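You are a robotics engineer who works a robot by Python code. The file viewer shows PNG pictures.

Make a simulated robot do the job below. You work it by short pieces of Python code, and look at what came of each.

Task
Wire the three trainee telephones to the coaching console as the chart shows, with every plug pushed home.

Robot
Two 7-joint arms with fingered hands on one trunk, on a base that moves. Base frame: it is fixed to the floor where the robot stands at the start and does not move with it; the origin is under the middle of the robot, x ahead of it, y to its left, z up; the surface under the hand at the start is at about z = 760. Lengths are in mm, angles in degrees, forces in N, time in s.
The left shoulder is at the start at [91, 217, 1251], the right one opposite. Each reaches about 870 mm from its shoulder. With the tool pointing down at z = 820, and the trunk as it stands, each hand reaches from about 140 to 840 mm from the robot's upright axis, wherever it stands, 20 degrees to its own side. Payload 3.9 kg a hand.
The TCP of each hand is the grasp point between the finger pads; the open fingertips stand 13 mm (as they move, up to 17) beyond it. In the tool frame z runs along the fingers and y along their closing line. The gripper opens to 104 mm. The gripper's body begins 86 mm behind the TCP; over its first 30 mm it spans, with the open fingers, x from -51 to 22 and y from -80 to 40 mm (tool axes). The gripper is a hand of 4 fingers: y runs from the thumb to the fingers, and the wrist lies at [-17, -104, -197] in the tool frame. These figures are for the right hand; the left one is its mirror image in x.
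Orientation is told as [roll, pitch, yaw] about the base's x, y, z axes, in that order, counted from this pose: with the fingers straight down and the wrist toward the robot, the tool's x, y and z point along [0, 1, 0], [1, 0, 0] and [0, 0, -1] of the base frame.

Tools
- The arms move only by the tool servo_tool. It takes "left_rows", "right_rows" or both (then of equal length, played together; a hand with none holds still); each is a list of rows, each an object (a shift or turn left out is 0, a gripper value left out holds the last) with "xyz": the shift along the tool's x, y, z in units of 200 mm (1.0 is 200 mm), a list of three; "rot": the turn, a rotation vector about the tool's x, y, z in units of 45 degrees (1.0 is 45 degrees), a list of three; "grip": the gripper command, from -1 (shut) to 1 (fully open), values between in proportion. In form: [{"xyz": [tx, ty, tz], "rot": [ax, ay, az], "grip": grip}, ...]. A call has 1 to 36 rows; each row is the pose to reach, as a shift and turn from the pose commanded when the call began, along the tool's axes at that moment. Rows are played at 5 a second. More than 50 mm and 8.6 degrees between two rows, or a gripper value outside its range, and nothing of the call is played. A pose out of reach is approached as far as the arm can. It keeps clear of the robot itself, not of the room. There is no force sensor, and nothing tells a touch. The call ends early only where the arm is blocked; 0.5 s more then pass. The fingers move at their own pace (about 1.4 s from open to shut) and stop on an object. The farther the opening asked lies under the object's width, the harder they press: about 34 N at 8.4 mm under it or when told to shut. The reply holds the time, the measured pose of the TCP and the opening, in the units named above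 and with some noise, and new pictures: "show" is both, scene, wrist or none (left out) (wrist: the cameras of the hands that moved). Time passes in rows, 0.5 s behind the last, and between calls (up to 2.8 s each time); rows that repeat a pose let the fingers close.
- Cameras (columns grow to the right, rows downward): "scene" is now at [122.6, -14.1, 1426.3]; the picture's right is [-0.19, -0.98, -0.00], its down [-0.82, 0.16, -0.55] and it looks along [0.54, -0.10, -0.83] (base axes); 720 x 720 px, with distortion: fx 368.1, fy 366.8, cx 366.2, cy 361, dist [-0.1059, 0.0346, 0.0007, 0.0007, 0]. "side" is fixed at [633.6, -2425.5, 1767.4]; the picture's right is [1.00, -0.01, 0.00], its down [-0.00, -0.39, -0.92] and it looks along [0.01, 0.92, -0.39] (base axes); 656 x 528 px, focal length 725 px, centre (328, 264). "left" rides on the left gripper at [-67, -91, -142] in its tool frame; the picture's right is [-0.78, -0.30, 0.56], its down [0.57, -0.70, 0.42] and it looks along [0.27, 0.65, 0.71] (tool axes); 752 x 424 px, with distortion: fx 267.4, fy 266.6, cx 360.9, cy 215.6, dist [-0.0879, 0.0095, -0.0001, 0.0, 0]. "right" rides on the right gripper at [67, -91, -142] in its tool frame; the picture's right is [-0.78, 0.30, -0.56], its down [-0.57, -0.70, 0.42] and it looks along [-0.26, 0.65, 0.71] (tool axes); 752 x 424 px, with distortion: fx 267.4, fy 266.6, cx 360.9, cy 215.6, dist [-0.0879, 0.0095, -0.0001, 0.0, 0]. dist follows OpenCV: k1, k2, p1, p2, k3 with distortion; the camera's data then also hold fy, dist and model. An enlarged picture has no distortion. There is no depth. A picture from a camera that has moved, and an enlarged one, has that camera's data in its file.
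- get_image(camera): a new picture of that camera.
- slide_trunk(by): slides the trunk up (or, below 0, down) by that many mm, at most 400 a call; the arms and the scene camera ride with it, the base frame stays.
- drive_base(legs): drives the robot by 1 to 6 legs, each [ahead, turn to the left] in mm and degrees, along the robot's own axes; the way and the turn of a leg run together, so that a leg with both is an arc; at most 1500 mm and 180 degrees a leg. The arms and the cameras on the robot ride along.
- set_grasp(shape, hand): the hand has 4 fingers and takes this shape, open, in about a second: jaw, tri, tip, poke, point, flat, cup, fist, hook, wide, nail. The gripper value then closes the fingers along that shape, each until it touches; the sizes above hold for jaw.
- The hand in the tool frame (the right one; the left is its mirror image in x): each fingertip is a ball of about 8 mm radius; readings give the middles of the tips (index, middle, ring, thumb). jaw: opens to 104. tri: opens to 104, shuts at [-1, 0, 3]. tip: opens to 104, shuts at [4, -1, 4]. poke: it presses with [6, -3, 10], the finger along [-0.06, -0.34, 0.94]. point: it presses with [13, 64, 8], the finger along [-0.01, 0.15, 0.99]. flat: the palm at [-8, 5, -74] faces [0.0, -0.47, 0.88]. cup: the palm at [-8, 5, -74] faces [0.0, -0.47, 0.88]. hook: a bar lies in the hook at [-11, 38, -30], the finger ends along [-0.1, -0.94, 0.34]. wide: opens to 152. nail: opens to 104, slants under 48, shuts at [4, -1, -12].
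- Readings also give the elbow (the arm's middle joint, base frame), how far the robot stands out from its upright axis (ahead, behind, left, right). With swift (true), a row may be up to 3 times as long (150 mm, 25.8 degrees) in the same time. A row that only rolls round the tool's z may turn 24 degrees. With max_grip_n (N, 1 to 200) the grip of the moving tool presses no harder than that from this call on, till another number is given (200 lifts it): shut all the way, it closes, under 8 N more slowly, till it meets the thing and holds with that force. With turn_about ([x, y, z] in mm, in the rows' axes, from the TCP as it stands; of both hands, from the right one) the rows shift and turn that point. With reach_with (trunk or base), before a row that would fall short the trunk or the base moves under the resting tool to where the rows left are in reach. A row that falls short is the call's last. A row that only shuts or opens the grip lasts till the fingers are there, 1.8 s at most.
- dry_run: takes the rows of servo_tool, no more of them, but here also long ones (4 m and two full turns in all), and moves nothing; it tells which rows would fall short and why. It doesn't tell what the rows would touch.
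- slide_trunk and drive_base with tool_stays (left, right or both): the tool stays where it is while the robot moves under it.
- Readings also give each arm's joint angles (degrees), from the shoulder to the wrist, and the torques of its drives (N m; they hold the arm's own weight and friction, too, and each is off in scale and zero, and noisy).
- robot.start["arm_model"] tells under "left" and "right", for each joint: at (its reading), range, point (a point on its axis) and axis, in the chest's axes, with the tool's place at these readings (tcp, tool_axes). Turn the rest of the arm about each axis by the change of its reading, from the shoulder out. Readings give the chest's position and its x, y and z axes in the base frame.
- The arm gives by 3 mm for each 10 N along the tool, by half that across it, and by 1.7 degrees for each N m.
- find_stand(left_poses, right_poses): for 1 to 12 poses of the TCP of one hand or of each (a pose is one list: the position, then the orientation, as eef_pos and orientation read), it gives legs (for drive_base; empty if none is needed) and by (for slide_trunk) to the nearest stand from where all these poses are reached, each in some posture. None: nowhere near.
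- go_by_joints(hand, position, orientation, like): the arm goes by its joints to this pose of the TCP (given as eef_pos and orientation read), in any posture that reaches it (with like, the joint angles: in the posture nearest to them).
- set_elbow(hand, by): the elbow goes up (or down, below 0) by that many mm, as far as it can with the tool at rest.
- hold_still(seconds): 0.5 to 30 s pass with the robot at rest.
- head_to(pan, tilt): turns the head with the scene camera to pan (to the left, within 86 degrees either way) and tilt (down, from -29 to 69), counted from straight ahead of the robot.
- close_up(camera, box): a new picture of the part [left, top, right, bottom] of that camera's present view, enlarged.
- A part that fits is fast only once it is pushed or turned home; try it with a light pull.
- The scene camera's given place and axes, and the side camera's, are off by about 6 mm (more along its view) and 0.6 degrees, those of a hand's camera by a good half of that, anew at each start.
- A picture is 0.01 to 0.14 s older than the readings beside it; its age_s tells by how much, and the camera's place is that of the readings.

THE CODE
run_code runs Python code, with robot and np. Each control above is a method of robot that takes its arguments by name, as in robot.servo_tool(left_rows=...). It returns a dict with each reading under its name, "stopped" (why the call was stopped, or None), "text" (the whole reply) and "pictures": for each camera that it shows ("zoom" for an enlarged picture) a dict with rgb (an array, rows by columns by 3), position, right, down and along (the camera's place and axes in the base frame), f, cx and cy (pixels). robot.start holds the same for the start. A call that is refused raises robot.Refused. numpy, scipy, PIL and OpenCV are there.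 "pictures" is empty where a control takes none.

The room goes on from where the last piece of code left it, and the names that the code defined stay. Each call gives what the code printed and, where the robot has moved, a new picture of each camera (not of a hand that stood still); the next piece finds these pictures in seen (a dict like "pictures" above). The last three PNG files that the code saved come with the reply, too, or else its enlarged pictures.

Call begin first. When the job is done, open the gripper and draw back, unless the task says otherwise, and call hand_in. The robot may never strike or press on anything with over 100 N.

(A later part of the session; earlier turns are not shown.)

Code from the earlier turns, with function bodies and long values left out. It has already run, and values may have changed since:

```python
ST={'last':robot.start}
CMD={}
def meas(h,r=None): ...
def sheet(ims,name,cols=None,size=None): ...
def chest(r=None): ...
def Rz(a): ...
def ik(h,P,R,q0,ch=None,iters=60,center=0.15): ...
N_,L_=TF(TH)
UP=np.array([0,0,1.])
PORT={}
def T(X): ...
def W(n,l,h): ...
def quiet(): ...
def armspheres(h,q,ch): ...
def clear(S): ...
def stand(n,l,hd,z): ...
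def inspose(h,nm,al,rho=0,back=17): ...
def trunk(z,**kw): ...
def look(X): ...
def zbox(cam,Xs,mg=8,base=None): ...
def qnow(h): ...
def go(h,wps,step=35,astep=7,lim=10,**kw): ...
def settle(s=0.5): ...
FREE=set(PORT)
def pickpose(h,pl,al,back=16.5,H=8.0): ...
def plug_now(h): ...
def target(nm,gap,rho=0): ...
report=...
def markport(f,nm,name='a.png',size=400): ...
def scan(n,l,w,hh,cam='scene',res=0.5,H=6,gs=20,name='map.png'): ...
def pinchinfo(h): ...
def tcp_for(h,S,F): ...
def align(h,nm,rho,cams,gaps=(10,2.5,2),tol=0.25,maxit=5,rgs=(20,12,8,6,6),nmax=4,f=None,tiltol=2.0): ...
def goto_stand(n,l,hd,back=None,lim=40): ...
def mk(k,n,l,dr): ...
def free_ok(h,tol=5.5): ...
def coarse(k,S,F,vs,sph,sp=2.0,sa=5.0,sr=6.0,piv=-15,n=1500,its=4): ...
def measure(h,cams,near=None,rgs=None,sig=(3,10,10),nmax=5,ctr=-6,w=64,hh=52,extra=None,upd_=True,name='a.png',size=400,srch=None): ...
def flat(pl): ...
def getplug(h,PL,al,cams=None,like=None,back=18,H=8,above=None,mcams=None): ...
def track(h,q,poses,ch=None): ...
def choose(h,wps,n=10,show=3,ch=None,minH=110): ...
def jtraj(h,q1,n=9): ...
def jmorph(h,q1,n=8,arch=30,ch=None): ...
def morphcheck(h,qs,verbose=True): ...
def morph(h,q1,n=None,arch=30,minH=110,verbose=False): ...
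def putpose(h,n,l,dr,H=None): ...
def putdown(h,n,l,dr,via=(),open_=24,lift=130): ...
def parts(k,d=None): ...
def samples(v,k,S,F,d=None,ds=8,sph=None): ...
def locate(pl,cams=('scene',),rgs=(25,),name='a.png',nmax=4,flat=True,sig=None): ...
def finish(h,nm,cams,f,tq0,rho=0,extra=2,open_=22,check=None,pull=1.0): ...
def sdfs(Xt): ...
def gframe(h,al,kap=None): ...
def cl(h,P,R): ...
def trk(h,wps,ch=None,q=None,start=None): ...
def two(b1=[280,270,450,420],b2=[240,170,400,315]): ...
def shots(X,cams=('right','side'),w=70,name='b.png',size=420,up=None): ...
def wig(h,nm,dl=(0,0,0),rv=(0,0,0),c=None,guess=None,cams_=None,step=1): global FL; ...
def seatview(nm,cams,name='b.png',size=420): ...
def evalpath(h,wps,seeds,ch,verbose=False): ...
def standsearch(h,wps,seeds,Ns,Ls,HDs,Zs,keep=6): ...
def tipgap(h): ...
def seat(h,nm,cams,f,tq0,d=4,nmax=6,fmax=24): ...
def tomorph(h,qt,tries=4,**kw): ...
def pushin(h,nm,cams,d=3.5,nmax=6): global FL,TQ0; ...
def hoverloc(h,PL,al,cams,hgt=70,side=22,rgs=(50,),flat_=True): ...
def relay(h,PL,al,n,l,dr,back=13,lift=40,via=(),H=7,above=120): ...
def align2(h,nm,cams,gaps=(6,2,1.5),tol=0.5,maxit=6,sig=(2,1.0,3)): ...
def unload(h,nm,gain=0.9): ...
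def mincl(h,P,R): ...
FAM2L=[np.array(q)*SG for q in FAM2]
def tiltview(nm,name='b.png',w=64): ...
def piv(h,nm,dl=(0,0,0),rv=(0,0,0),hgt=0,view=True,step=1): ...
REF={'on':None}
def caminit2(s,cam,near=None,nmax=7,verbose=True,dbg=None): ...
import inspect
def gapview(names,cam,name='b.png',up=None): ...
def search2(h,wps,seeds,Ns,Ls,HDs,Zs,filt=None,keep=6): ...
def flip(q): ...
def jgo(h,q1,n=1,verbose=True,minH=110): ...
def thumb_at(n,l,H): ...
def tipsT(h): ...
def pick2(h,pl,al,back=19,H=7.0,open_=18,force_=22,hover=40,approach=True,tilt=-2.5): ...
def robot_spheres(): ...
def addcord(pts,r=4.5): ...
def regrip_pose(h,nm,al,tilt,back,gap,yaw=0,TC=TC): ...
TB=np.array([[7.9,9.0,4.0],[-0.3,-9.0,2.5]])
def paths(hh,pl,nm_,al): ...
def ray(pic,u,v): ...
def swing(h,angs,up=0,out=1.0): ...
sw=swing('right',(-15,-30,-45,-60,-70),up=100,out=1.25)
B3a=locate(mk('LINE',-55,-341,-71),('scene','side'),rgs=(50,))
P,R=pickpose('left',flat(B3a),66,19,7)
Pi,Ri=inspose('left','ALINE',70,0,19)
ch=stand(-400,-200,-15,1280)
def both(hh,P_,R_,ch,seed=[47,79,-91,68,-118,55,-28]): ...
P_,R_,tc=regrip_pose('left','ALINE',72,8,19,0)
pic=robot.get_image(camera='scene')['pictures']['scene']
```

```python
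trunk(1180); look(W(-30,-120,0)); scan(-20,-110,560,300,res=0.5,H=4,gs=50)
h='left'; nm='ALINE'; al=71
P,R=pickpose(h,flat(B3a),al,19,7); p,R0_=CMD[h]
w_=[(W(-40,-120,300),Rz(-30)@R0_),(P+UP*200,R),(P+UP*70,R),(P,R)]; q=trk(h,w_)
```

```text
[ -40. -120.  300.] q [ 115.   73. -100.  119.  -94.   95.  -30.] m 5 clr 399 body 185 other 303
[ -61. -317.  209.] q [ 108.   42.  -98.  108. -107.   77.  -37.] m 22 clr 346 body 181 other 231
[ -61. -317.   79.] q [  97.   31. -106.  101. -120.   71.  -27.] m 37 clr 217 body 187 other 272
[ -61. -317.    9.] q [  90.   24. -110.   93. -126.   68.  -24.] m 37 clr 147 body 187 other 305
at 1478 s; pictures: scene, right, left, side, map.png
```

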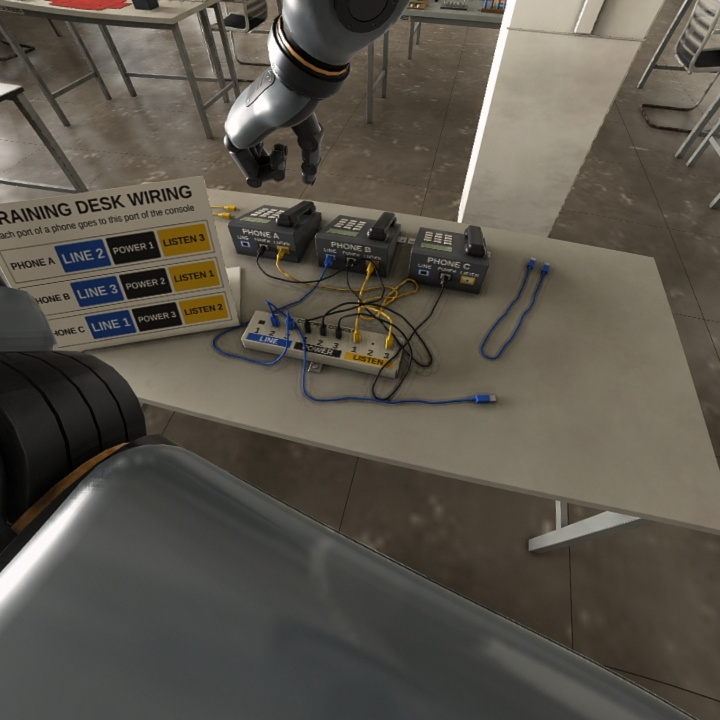

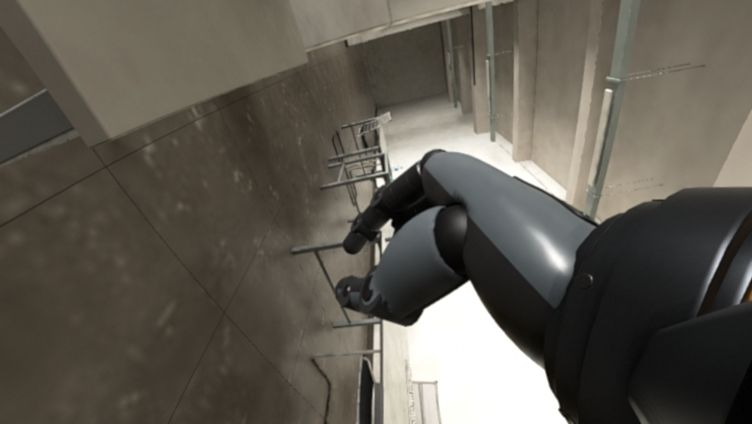

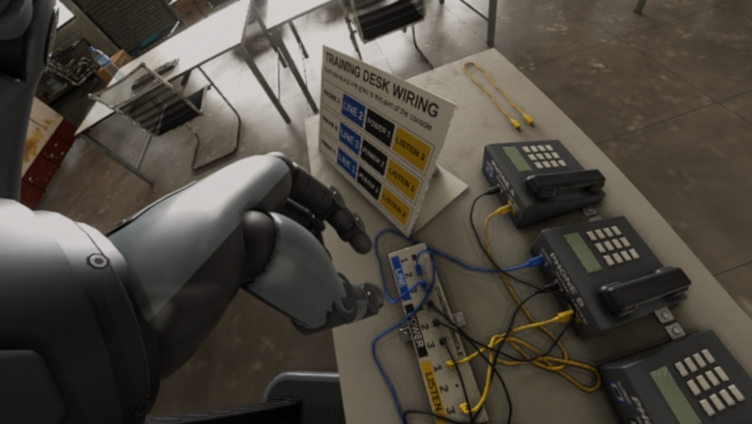

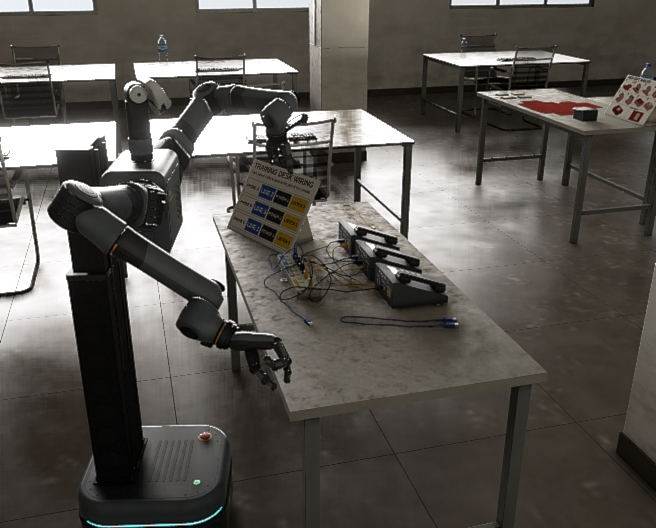

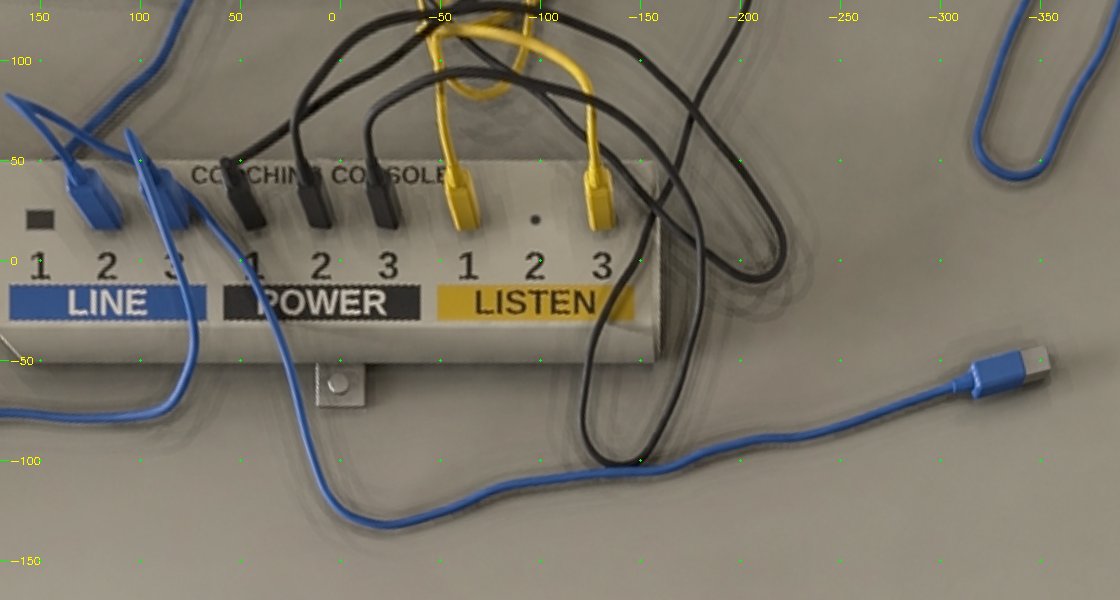

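```python
src=inspect.getsource(pick2).replace("tilt=-2.5):","tilt=-2.5,yaw=0):").replace("P=X-R@c\n","R=Rz(yaw*(-1 if h=='right' else 1))@R; P=X-R@c\n"); exec(src)
r=go(h,w_[:2]); settle()
PL=hoverloc(h,B3a,al,('left','side'))
r=pick2(h,flat(PL),al,back=19,tilt=-4,yaw=6)
f=measure(h,('left','side'),nmax=3,rgs=(30,)); pinchinfo(h)
tp=np.array(ST['last'][h+'_fingertips'])[[0,3]]; S_,F_=plug_now(h); print([(F_.T@(meas(h)[0]+meas(h)[1]@t-S_)).round(1) for t in tp])
for g_ in (16,0):
    P_,R_=tcp_for(h,*target(nm,g_-13.1,0)); print(both('left',P_,R_,stand(-385,-210,-24,1320),seed=[30,84,-85,68,-112,52,-20]))
```

```text
plug at [ -55.1 -340.5    6.2] dir -75.4 pitch 0.8 roll -2.9 [(123, 0.5), (100, 0.2)]
tcp error [1.  0.4 0. ]
at table [array([ -43.9, -312.3,   10.8]), array([ -75.7, -327.2,    9.8])]
soft [array([ -48.3, -315.8,    9.8]), array([ -74.8, -326. ,    8.3])]
down [array([ -48.2, -315.7,    9.7]), array([ -74.7, -326. ,    8.2])]
closed [array([ -49.5, -319.5,    9.7]), array([ -73.8, -323.5,    9.7])] 8.674278104941589
lifted 10.197137248180383
left located on ['CLISTEN', 'CLINE', 'ALINE'] [-1.  -0.2  0.3] maxres 0.05
side located on ['CLISTEN', 'CLINE', 'ALINE'] [-0.4 -0.   0.2] maxres 0.11
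shift in plug axes [-0.07 -3.48 -0.76] turn [6.5 4.9 0.8] [(76, 0.5), (77, 0.3)]
pinch in plug frame [-18.9   3.9  -1.3] alpha 72.2 u [ 0.34 -0.94  0.03]
[array([-18.5,   2.9, -12.3]), array([-17.4,   5.8,  13.7])]
hand chart 14 A 26 plugs 20 | arm 17 chart #24 at [158. 215. 288.]
hand chart 26 A 10 plugs 18 | arm 23 chart #24 at [171. 216. 288.]
at 1495 s; pictures: scene, left, side, a.png
```

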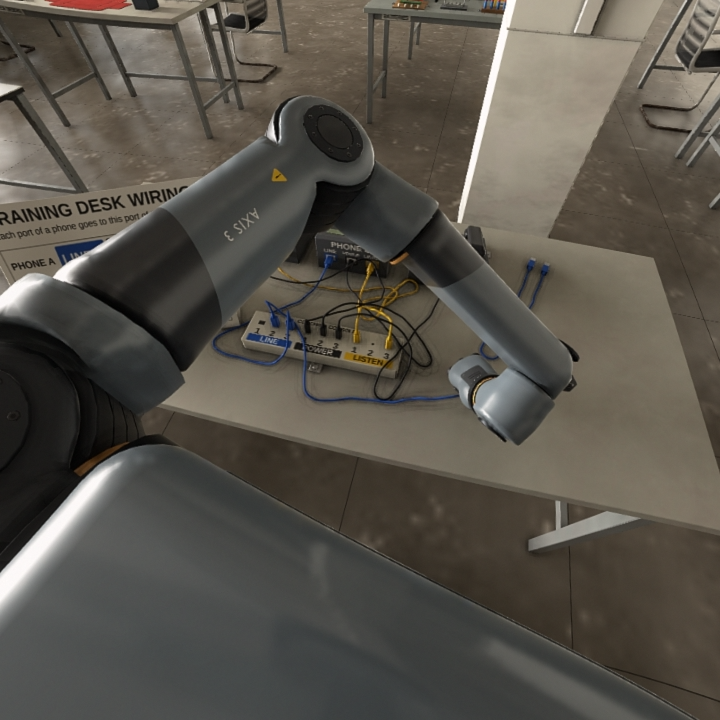

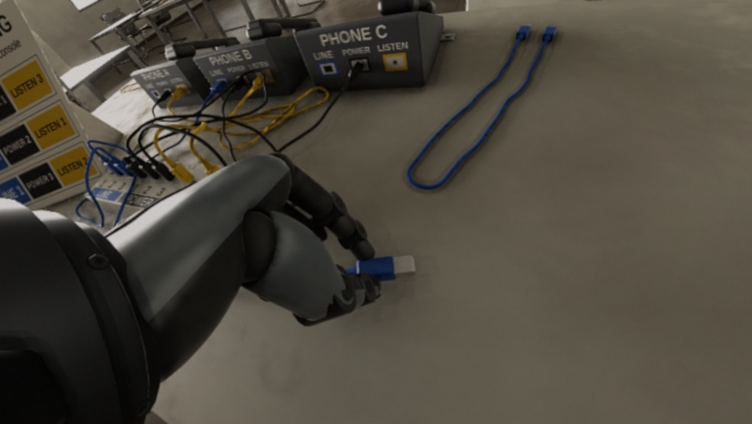

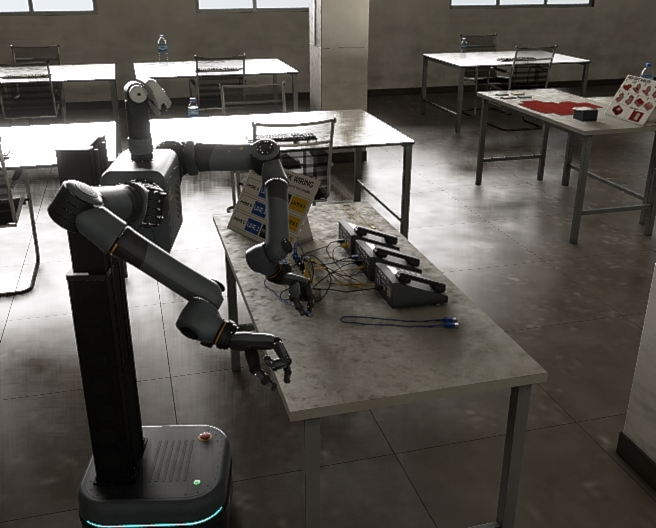

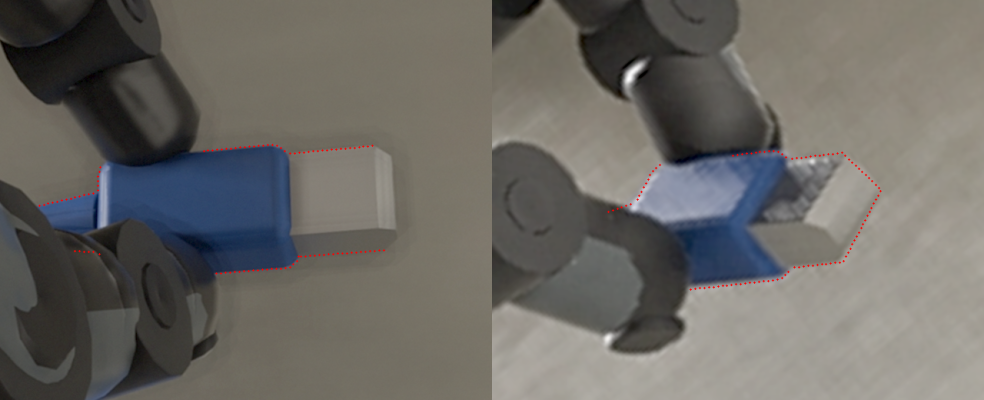

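```python
p,R=CMD[h]; w_=[(p+UP*60-N_*15,R),(W(-90,-270,170),R),(W(-80,-170,200),Rz(15)@R)]; trk(h,w_)
r=go(h,w_,step=20); settle(); print(tipgap(h))
trunk(1320); print(T(meas(h)[0]))
r=goto_stand(-385,-210,-24); print(T(meas(h)[0]),tipgap(h)); look(W(60,0,80)); quiet()
```

```text
[ -77. -317.   99.] q [  99.   27. -104.  102. -119.   80.  -20.] m 35 clr 190 body 162 other 239
[ -90. -270.  170.] q [ 106.   41. -102.  117. -114.   83.  -21.] m 27 clr 253 body 139 other 220
[ -80. -170.  200.] q [ 109.   58. -105.  127. -110.   87.  -17.] m 17 clr 308 body 136 other 259
9.373017163908589
[ -81.42 -170.77  337.3 ]
legs [[0.0, 5.0], [156.0, 0.0], [0.0, -16.0]] sweep (np.float64(248.80611321462237), 'C')
stand [-384. -209.] -23.9 z 1319.1
[  68.44 -280.75  339.3 ] 9.129464777428108
at 1506 s; pictures: scene, right, left, side, n.png
```

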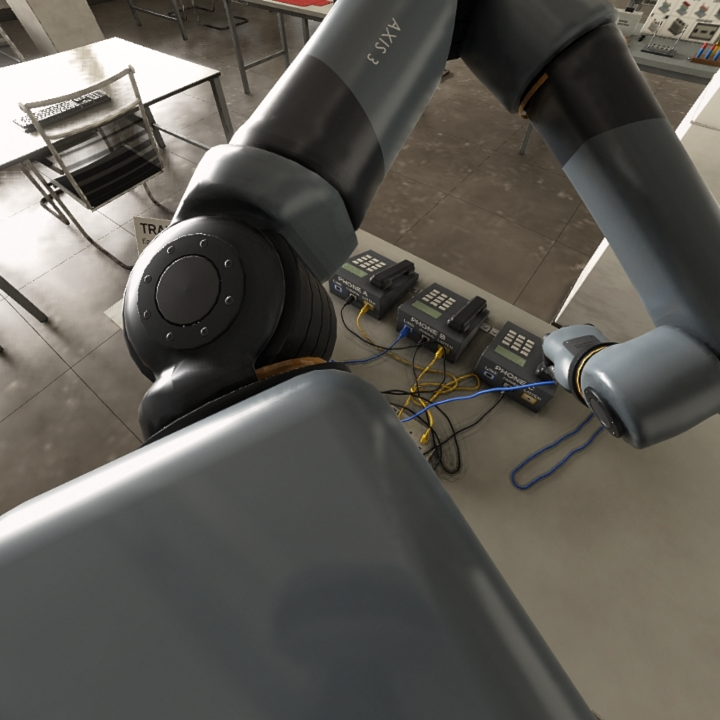

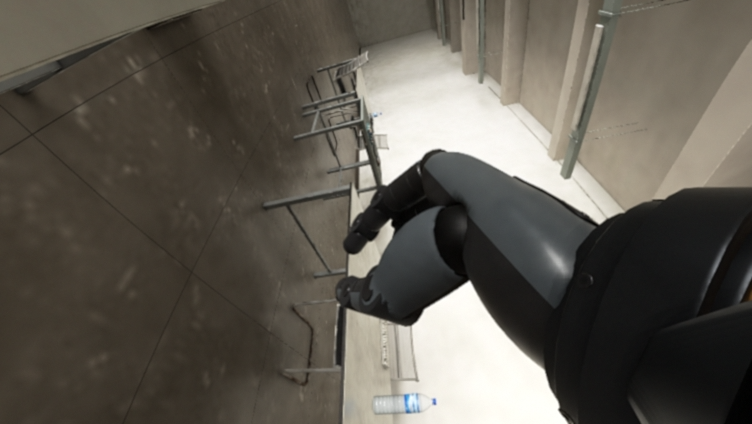

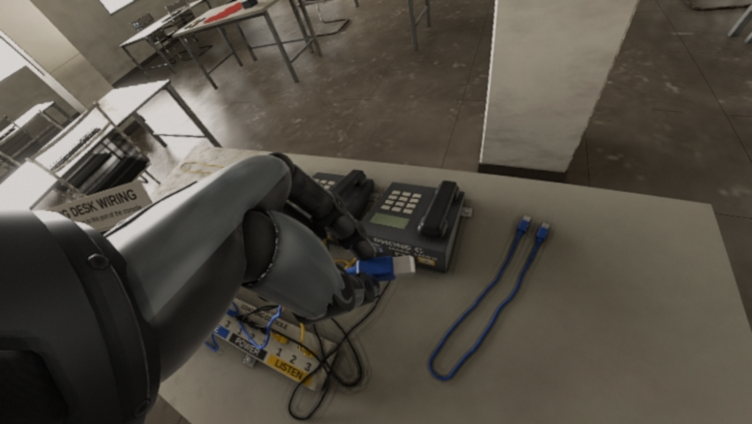

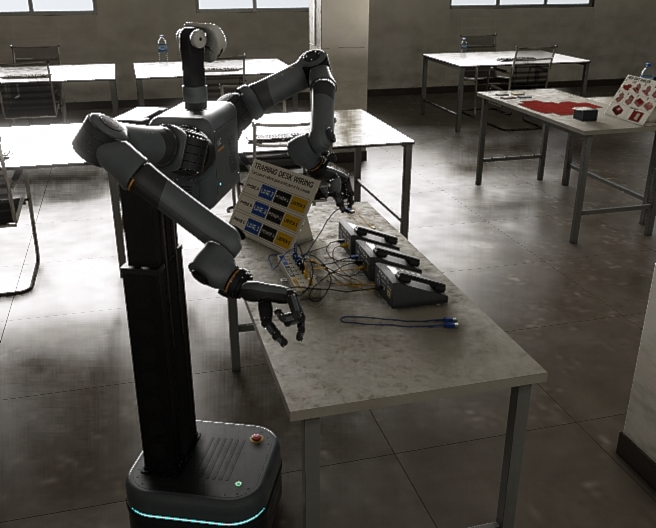

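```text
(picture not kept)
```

```python
p,R=CMD[h]; Pi,Ri=tcp_for(h,*target(nm,2,0))
w_=[(W(200,-220,380),Rz(25)@R),(W(230,-100,400),Rz(-25)@Ri)]
w2=[(W(170,20,320),Ri),(W(170,110,220),Ri),(Pi-L_*70+UP*90,Ri),(Pi-L_*30+UP*45-N_*3,Ri),(Pi-N_*3,Ri)]
q=trk(h,w_+w2)
r=go(h,w_,step=25); settle(); print(tipgap(h))
def big(X,cam,w,name='b.png',size=800):
    c=np.array(X); z=zbox(cam,[c+np.array([i,j,k])*w/2 for i in(1,-1) for j in(1,-1) for k in (1,-1)],0); sheet([(255*(z['rgb']/255.)**0.75).astype(np.uint8)],name,size=size)
big(W(80,0,170),'side',380)
```

```text
[ 200. -220.  380.] q [ 109.   67. -108.  108. -102.   91.  -24.] m 19 clr 407 body 153 other 303
[ 230. -100.  400.] q [ 110.   87. -110.  106.  -99.   92.  -30.] m 23 clr 407 body 237 other 303
[170.  20. 320.] q [ 103.  101. -118.  115. -102.   91.  -11.] m 22 clr 347 body 261 other 304
[170. 110. 220.] q [  92.  103. -126.  108. -110.   73.  -13.] m 21 clr 237 body 273 other 305
[181. 202. 134.] q [  79.   95. -131.   90. -108.   52.  -17.] m 16 clr 115 body 286 other 306
[178. 242.  89.] q [  70.   88. -132.   80. -104.   42.  -18.] m 15 clr 60 body 285 other 307
[178. 272.  44.] q [  60.   81. -131.   69.  -97.   34.  -22.] m 15 clr 23 body 283 other 308
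10.088694869617377
at 1510 s; pictures: scene, left, side, b.png
```

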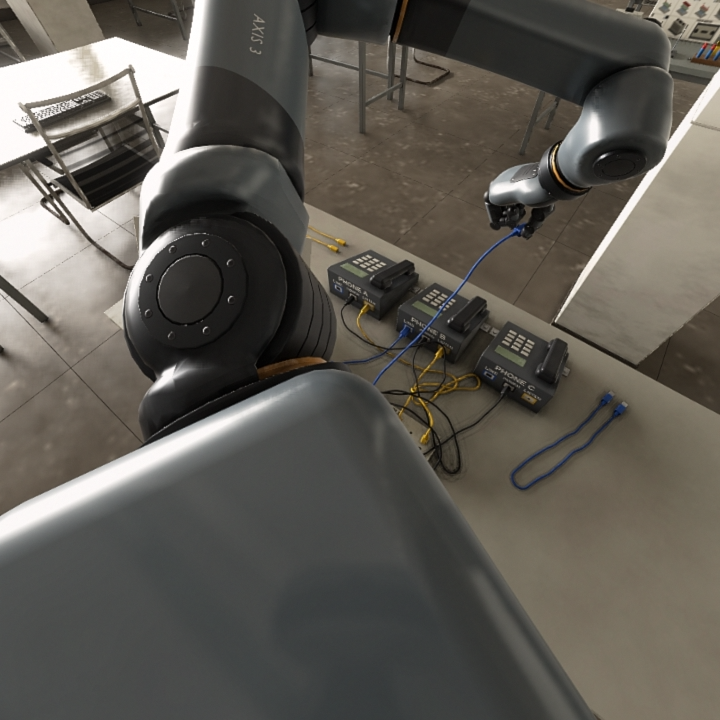

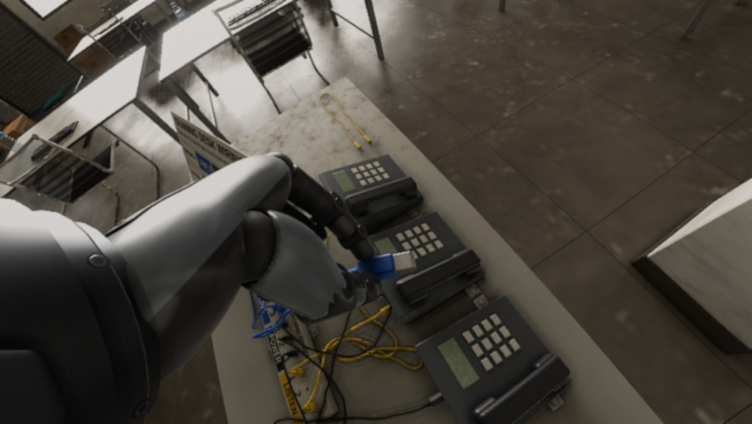

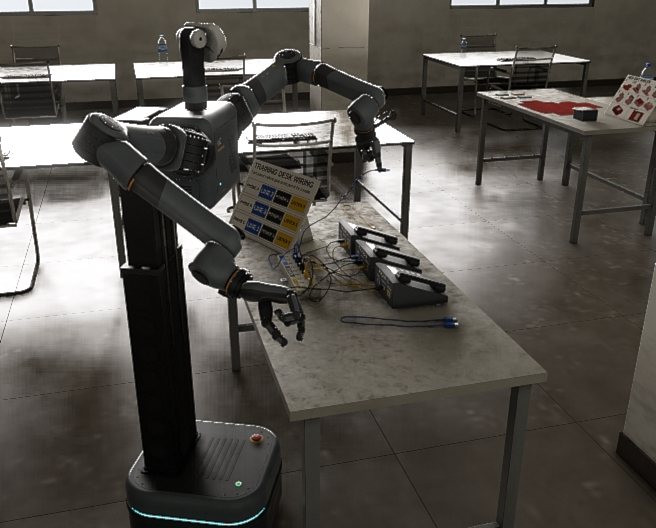

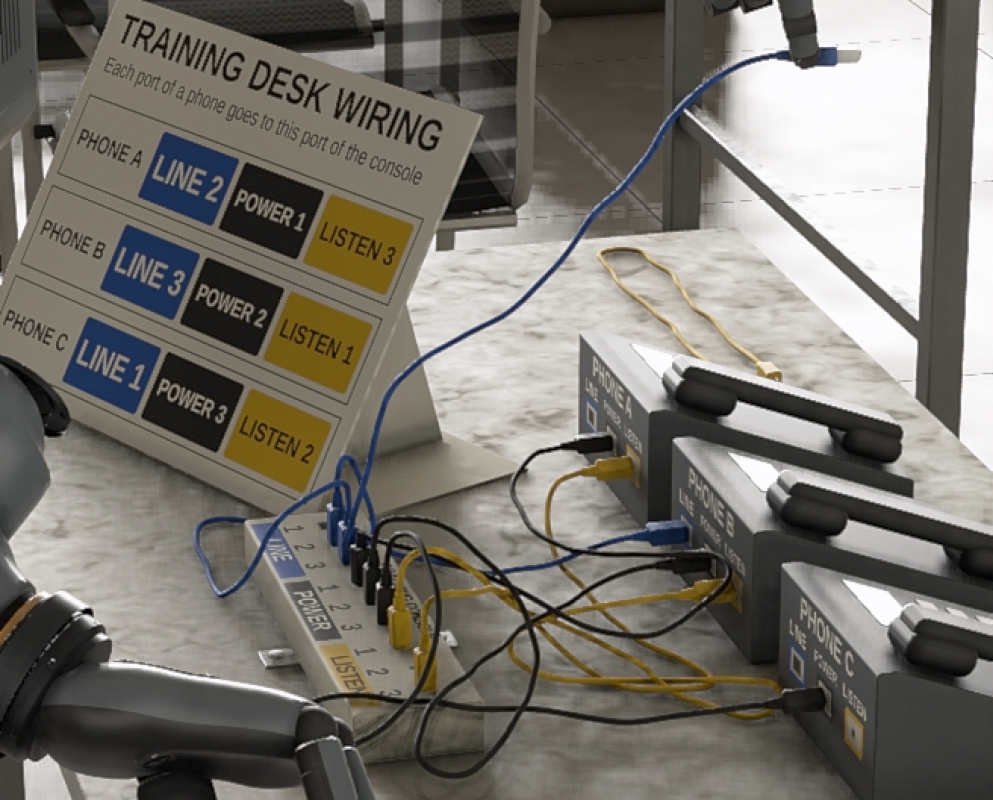

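```python
w_=[(W(330,-40,340),Rz(-10)@Ri),(W(290,40,260),Ri),(W(180,100,210),Ri)]; q=trk(h,w_)
r=go(h,w_[:1],step=20); settle(); big(W(80,40,130),'side',300,'a.png',700)
r=go(h,w_[1:],step=20); settle(); print(tipgap(h),qnow(h)); big(W(80,40,130),'side',300,'b.png',700)
```

```text
[330. -40. 340.] q [  98.   76. -111.   79.  -96.   85.  -32.] m 24 clr 356 body 254 other 304
[290.  40. 260.] q [  90.   83. -116.   84.  -98.   78.  -22.] m 31 clr 273 body 257 other 305
[180. 100. 210.] q [  87.   99. -122.  105. -109.   72.  -12.] m 25 clr 241 body 271 other 305
9.269349022086026 [  86.2   98.9 -121.   105.1 -109.7   72.   -12.5]
at 1517 s; pictures: scene, left, side, a.png, b.png
```

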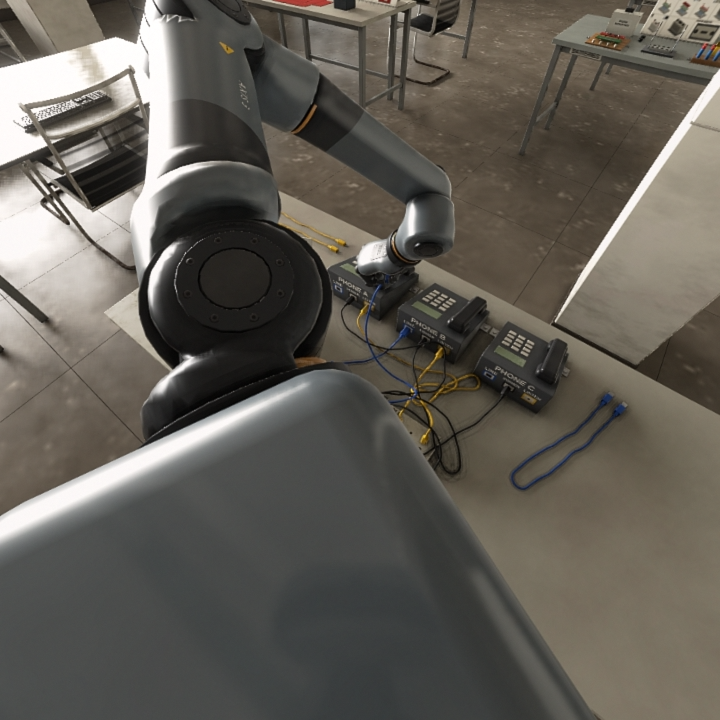

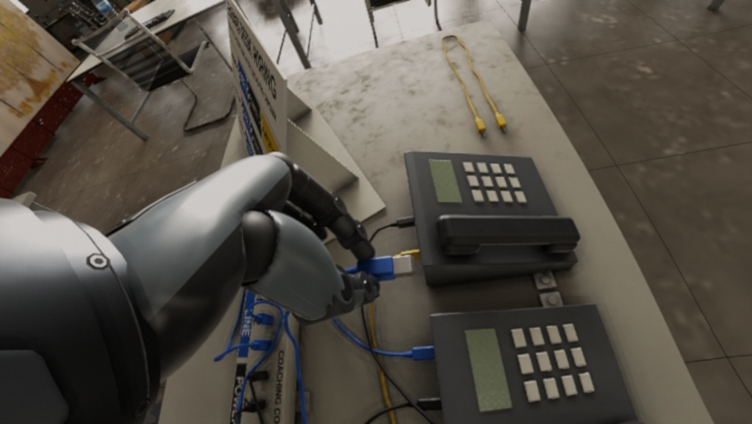

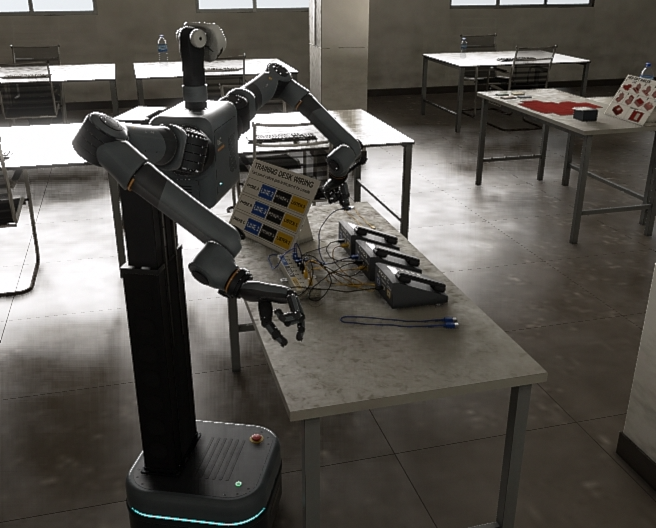

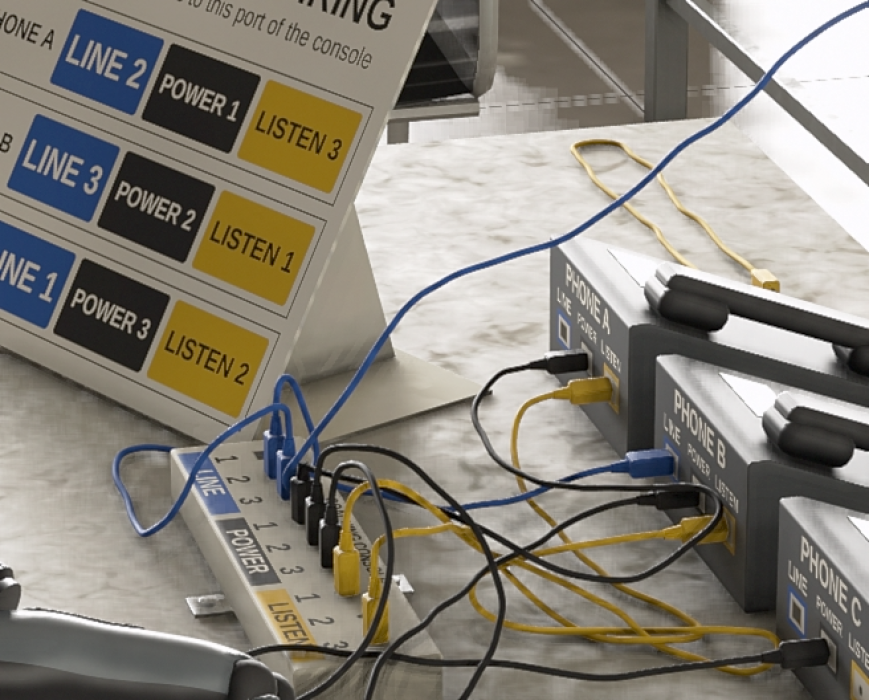

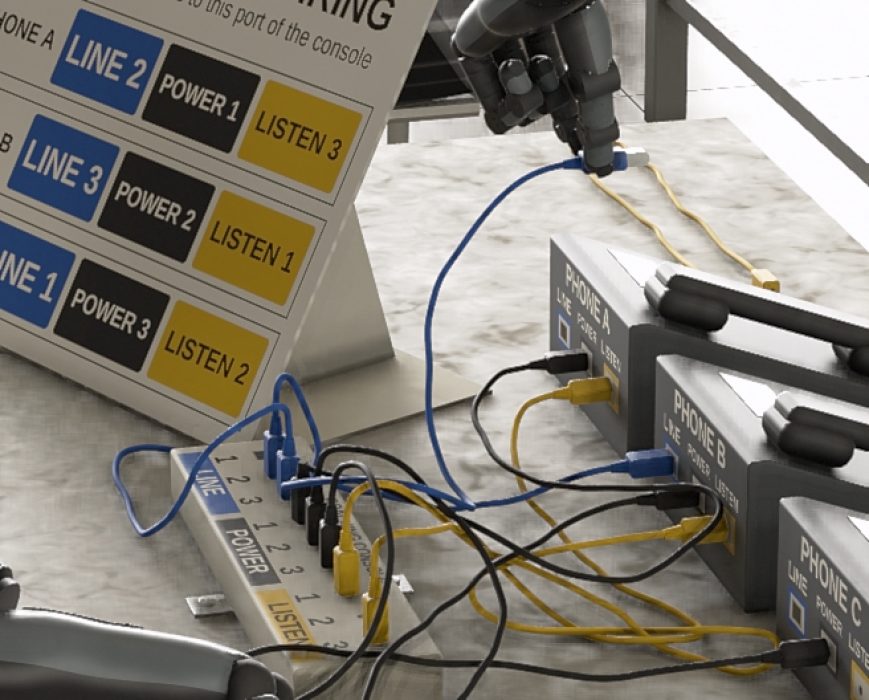

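```python
r=go(h,[(Pi-L_*70+UP*90,Ri)],step=15); settle(); look(PORT[nm]); FREE.add(nm)
f=measure(h,('left','side'),near=PORT[nm],nmax=3,rgs=(30,),ctr=-3); pinchinfo(h)
Pi,Ri=tcp_for(h,*target(nm,2,0))
w2=[(Pi-L_*60+UP*80,Ri),(Pi-L_*25+UP*40-N_*3,Ri),(Pi-L_*6+UP*15-N_*3,Ri),(Pi-N_*3,Ri),(Pi+N_*15,Ri)]; trk(h,w2)
for P_,R_ in w2: print(cl(h,P_,R_))
big(W(150,230,150),'scene',220,'b.png',700)
```

```text
left located on ['LINE1'] [0.4 0.2 0.1] maxres 0.01
side located on ['ALINE', 'CLINE', 'CLISTEN'] [-0.4 -0.1  0.2] maxres 0.11
shift in plug axes [ 2.1   1.41 -3.49] turn [-4.4 -0.2 -0. ] [(77, 0.3), (103, 0.2)]
pinch in plug frame [-20.9   2.3   2.5] alpha 72.1 u [ 0.32 -0.95 -0.04]
[179. 208. 123.] q [  72.   92. -125.   89. -113.   56.  -12.] m 22 clr 118 body 286 other 307
[176. 243.  83.] q [  65.   87. -126.   80. -111.   48.  -13.] m 21 clr 72 body 286 other 308
[176. 262.  58.] q [  60.   83. -126.   74. -108.   43.  -14.] m 21 clr 52 body 284 other 308
[176. 268.  43.] q [  57.   80. -126.   70. -106.   41.  -15.] m 21 clr 46 body 282 other 308
[194. 268.  43.] q [  57.   78. -125.   66. -103.   41.  -19.] m 22 clr 51 body 280 other 308
{'chart': 20, 'A': 40}
{'chart': 14, 'A': 31, 'plugs': 46}
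{'table': 60, 'chart': 21, 'A': 31, 'plugs': 24}
{'table': 45, 'chart': 23, 'A': 31, 'plugs': 16}
{'table': 45, 'chart': 35, 'A': 13, 'plugs': 12}
at 1521 s; pictures: scene, left, side, a.png, b.png
```

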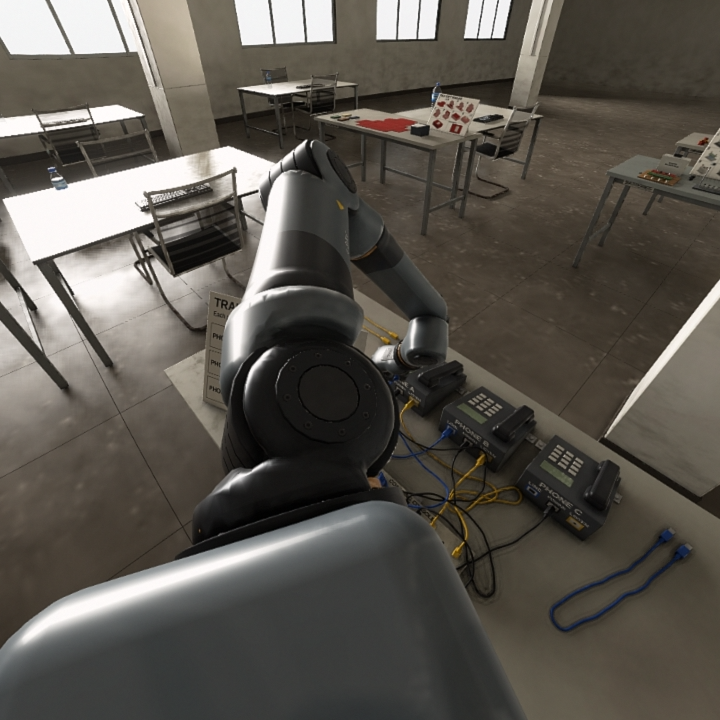

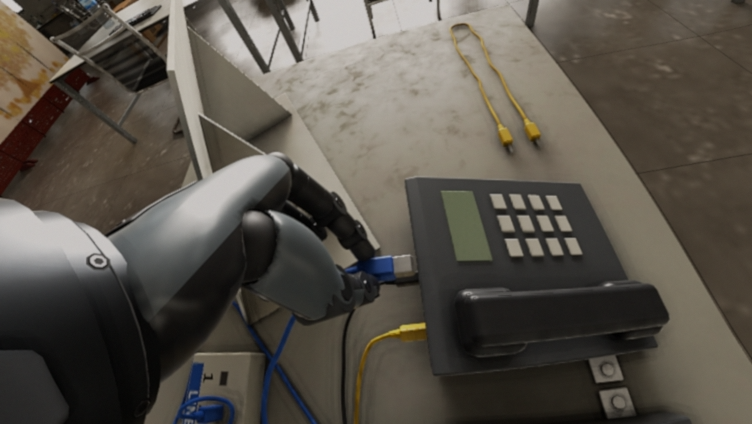

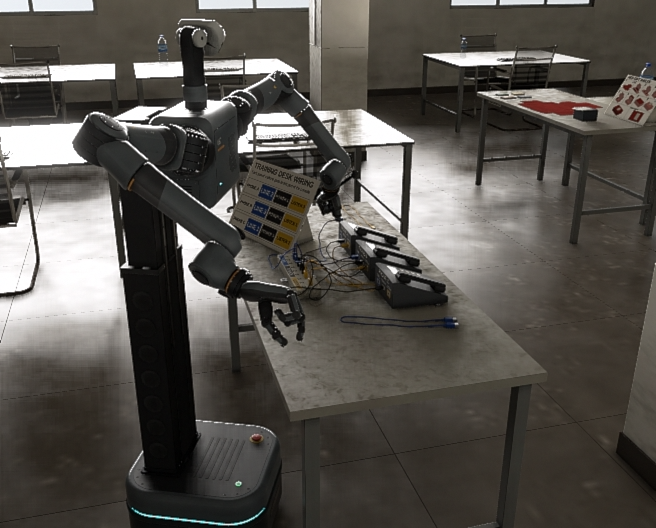

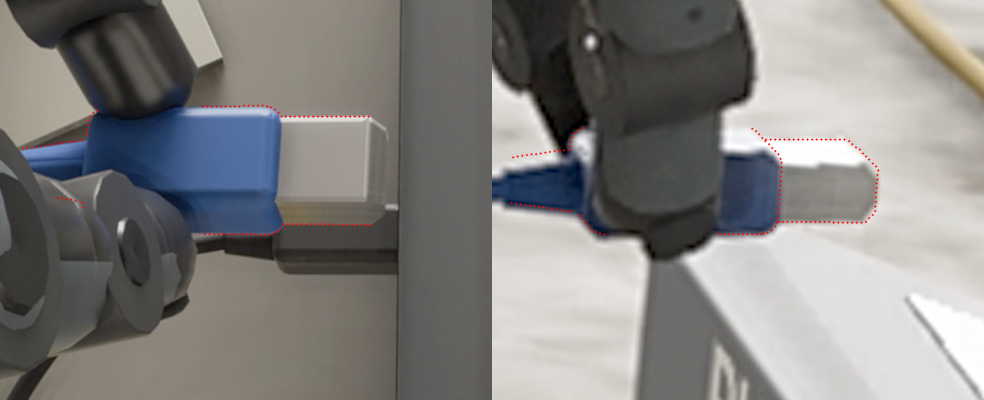

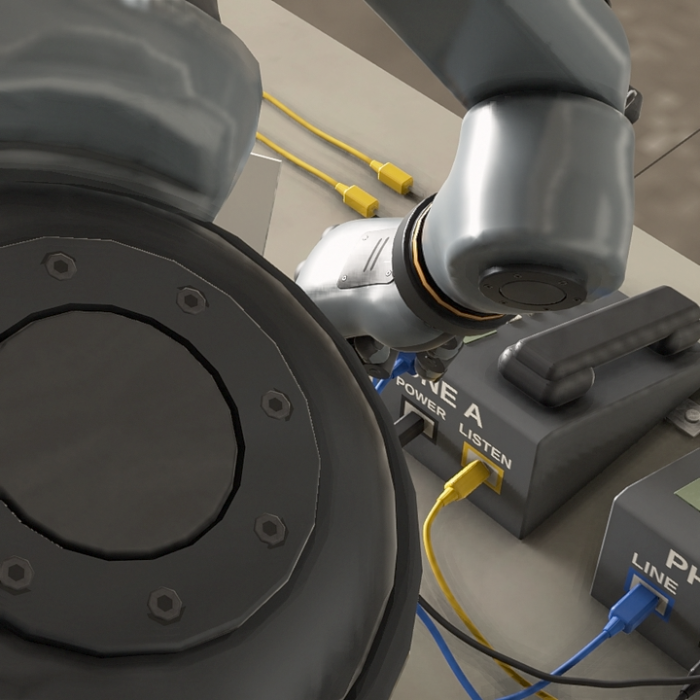

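```python
w2=[(Pi-L_*55+UP*50-N_*1,Ri),(Pi-L_*36+UP*27-N_*2,Ri),(Pi-L_*10+UP*17-N_*2,Ri),(Pi-N_*2+UP*1,Ri)]
for P_,R_ in w2: print(cl(h,P_,R_))
r=go(h,w2,step=8,lim=8); settle(); print(free_ok(h),qnow(h),clear(armspheres(h,qnow(h),chest()))[:2])
REF['on']='APOWER'; cams=('left','side')
f=measure(h,cams,near=PORT[nm],nmax=3,rgs=(35,),ctr=0); report(f,nm); pinchinfo(h); markport(f,nm)
big(W(150,260,170),'side',240,'b.png',700)
```

```text
{'chart': 21, 'A': 32, 'plugs': 53}
{'chart': 22, 'A': 30, 'plugs': 34}
{'chart': 21, 'A': 30, 'plugs': 25}
{'table': 46, 'chart': 24, 'A': 30, 'plugs': 16}
True [  54.5   81.1 -120.9   69.4 -107.    42.1  -16.6] (np.float64(43.74788584771647), 'chart')
left located on [] [0. 0. 0.] maxres 0
  ref APOWER cam corr (N,L,H) [-1.93  0.56  0.33] [(83, 0.3)]
side located on ['CLINE', 'CLISTEN'] [-0.1  0.1 -0. ] maxres 0.08
shift in plug axes [-0.46 -1.02  1.37] turn [ 4.7  1.9 -0.6] [(73, 0.2), (99, 0.2)]
ALINE tip depth -4.47  lateral -0.14 0.93  tilt -0.5 -1.9 roll 4.7  shoulder gap 17.56
pinch in plug frame [-20.5   3.1   0.1] alpha 71.5 u [ 0.31 -0.95  0.05]
at 1525 s; pictures: scene, left, side, a.png, b.png
```

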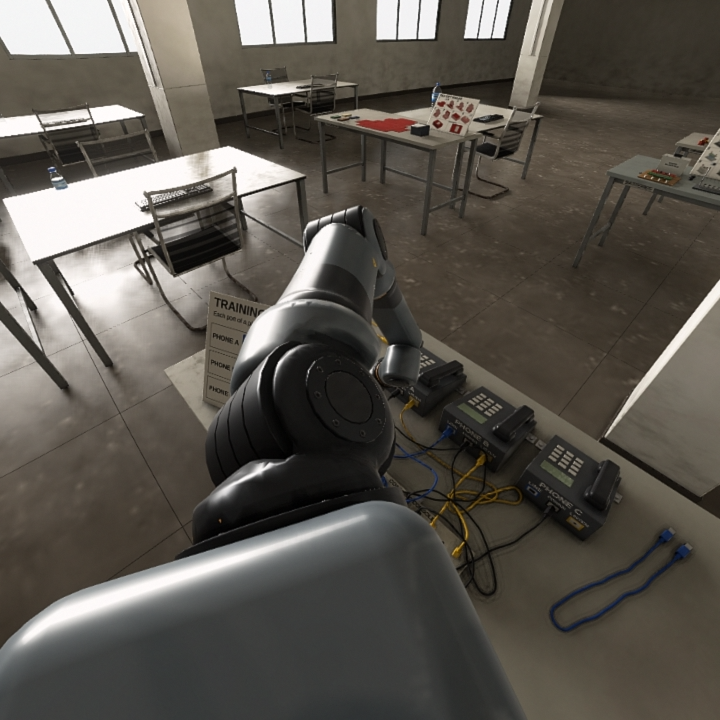

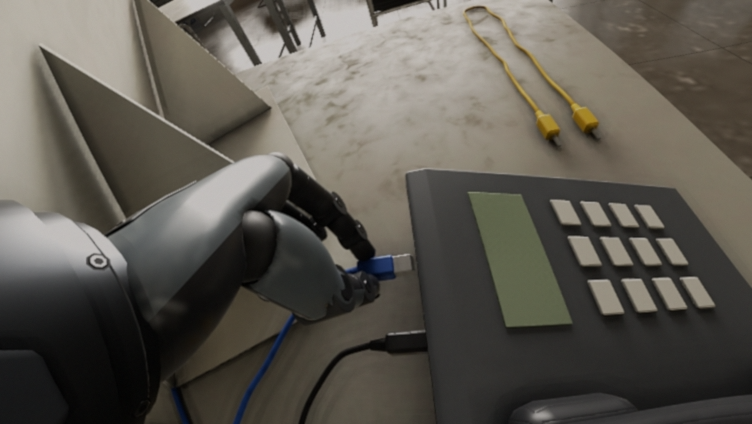

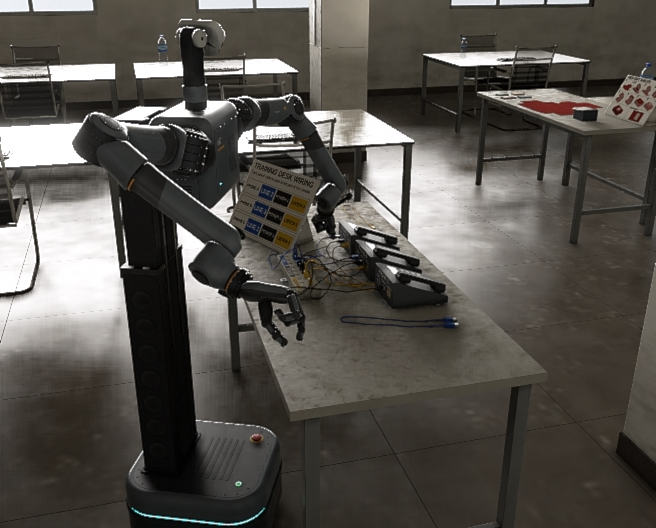

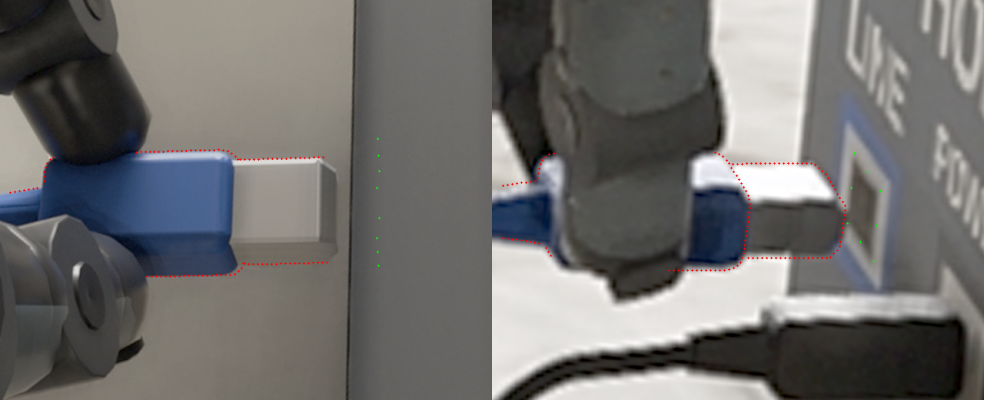

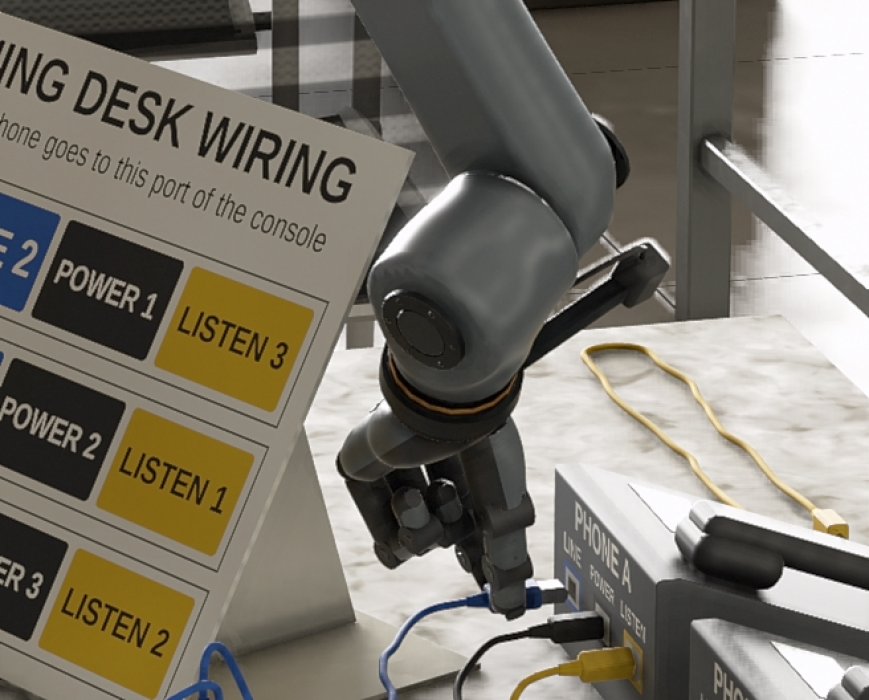

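```python
P_,R_=tcp_for(h,*target(nm,3,0)); print(cl(h,P_,R_)); trk(h,[(P_,R_)])
FL=align(h,nm,0,cams,gaps=(3,2),tol=0.45,maxit=4,tiltol=3.0); print(cl(h,*meas(h)),clear(armspheres(h,qnow(h),chest()))[:2])
```

```text
{'table': 43, 'chart': 10, 'A': 29, 'plugs': 20}
[178. 270.  43.] q [  53.   84. -120.   70. -104.   36.  -22.] m 27 clr 20 body 287 other 309
[0, 0, 2] [-0.56  0.6  -0.95] turn [-2.1  0.2  0.2] [(61, 0.3), (83, 0.2)] | ALINE tip depth -3.56  lateral 0.65 -0.99  tilt 0.2 -0.2 roll -2.1  shoulder gap 16.66
[0, 0, 2] [-0.03 -0.31  0.2 ] turn [-0.2 -0.1  0.5] [(62, 0.4), (80, 0.3)] | ALINE tip depth -2.03  lateral -0.19 0.23  tilt 0.7 -0.1 roll -2.3  shoulder gap 15.13
{'table': 42, 'chart': 12, 'A': 27, 'plugs': 17} (np.float64(20.713235272076567), 'chart')
at 1529 s; pictures: scene, left, side, a.png
```

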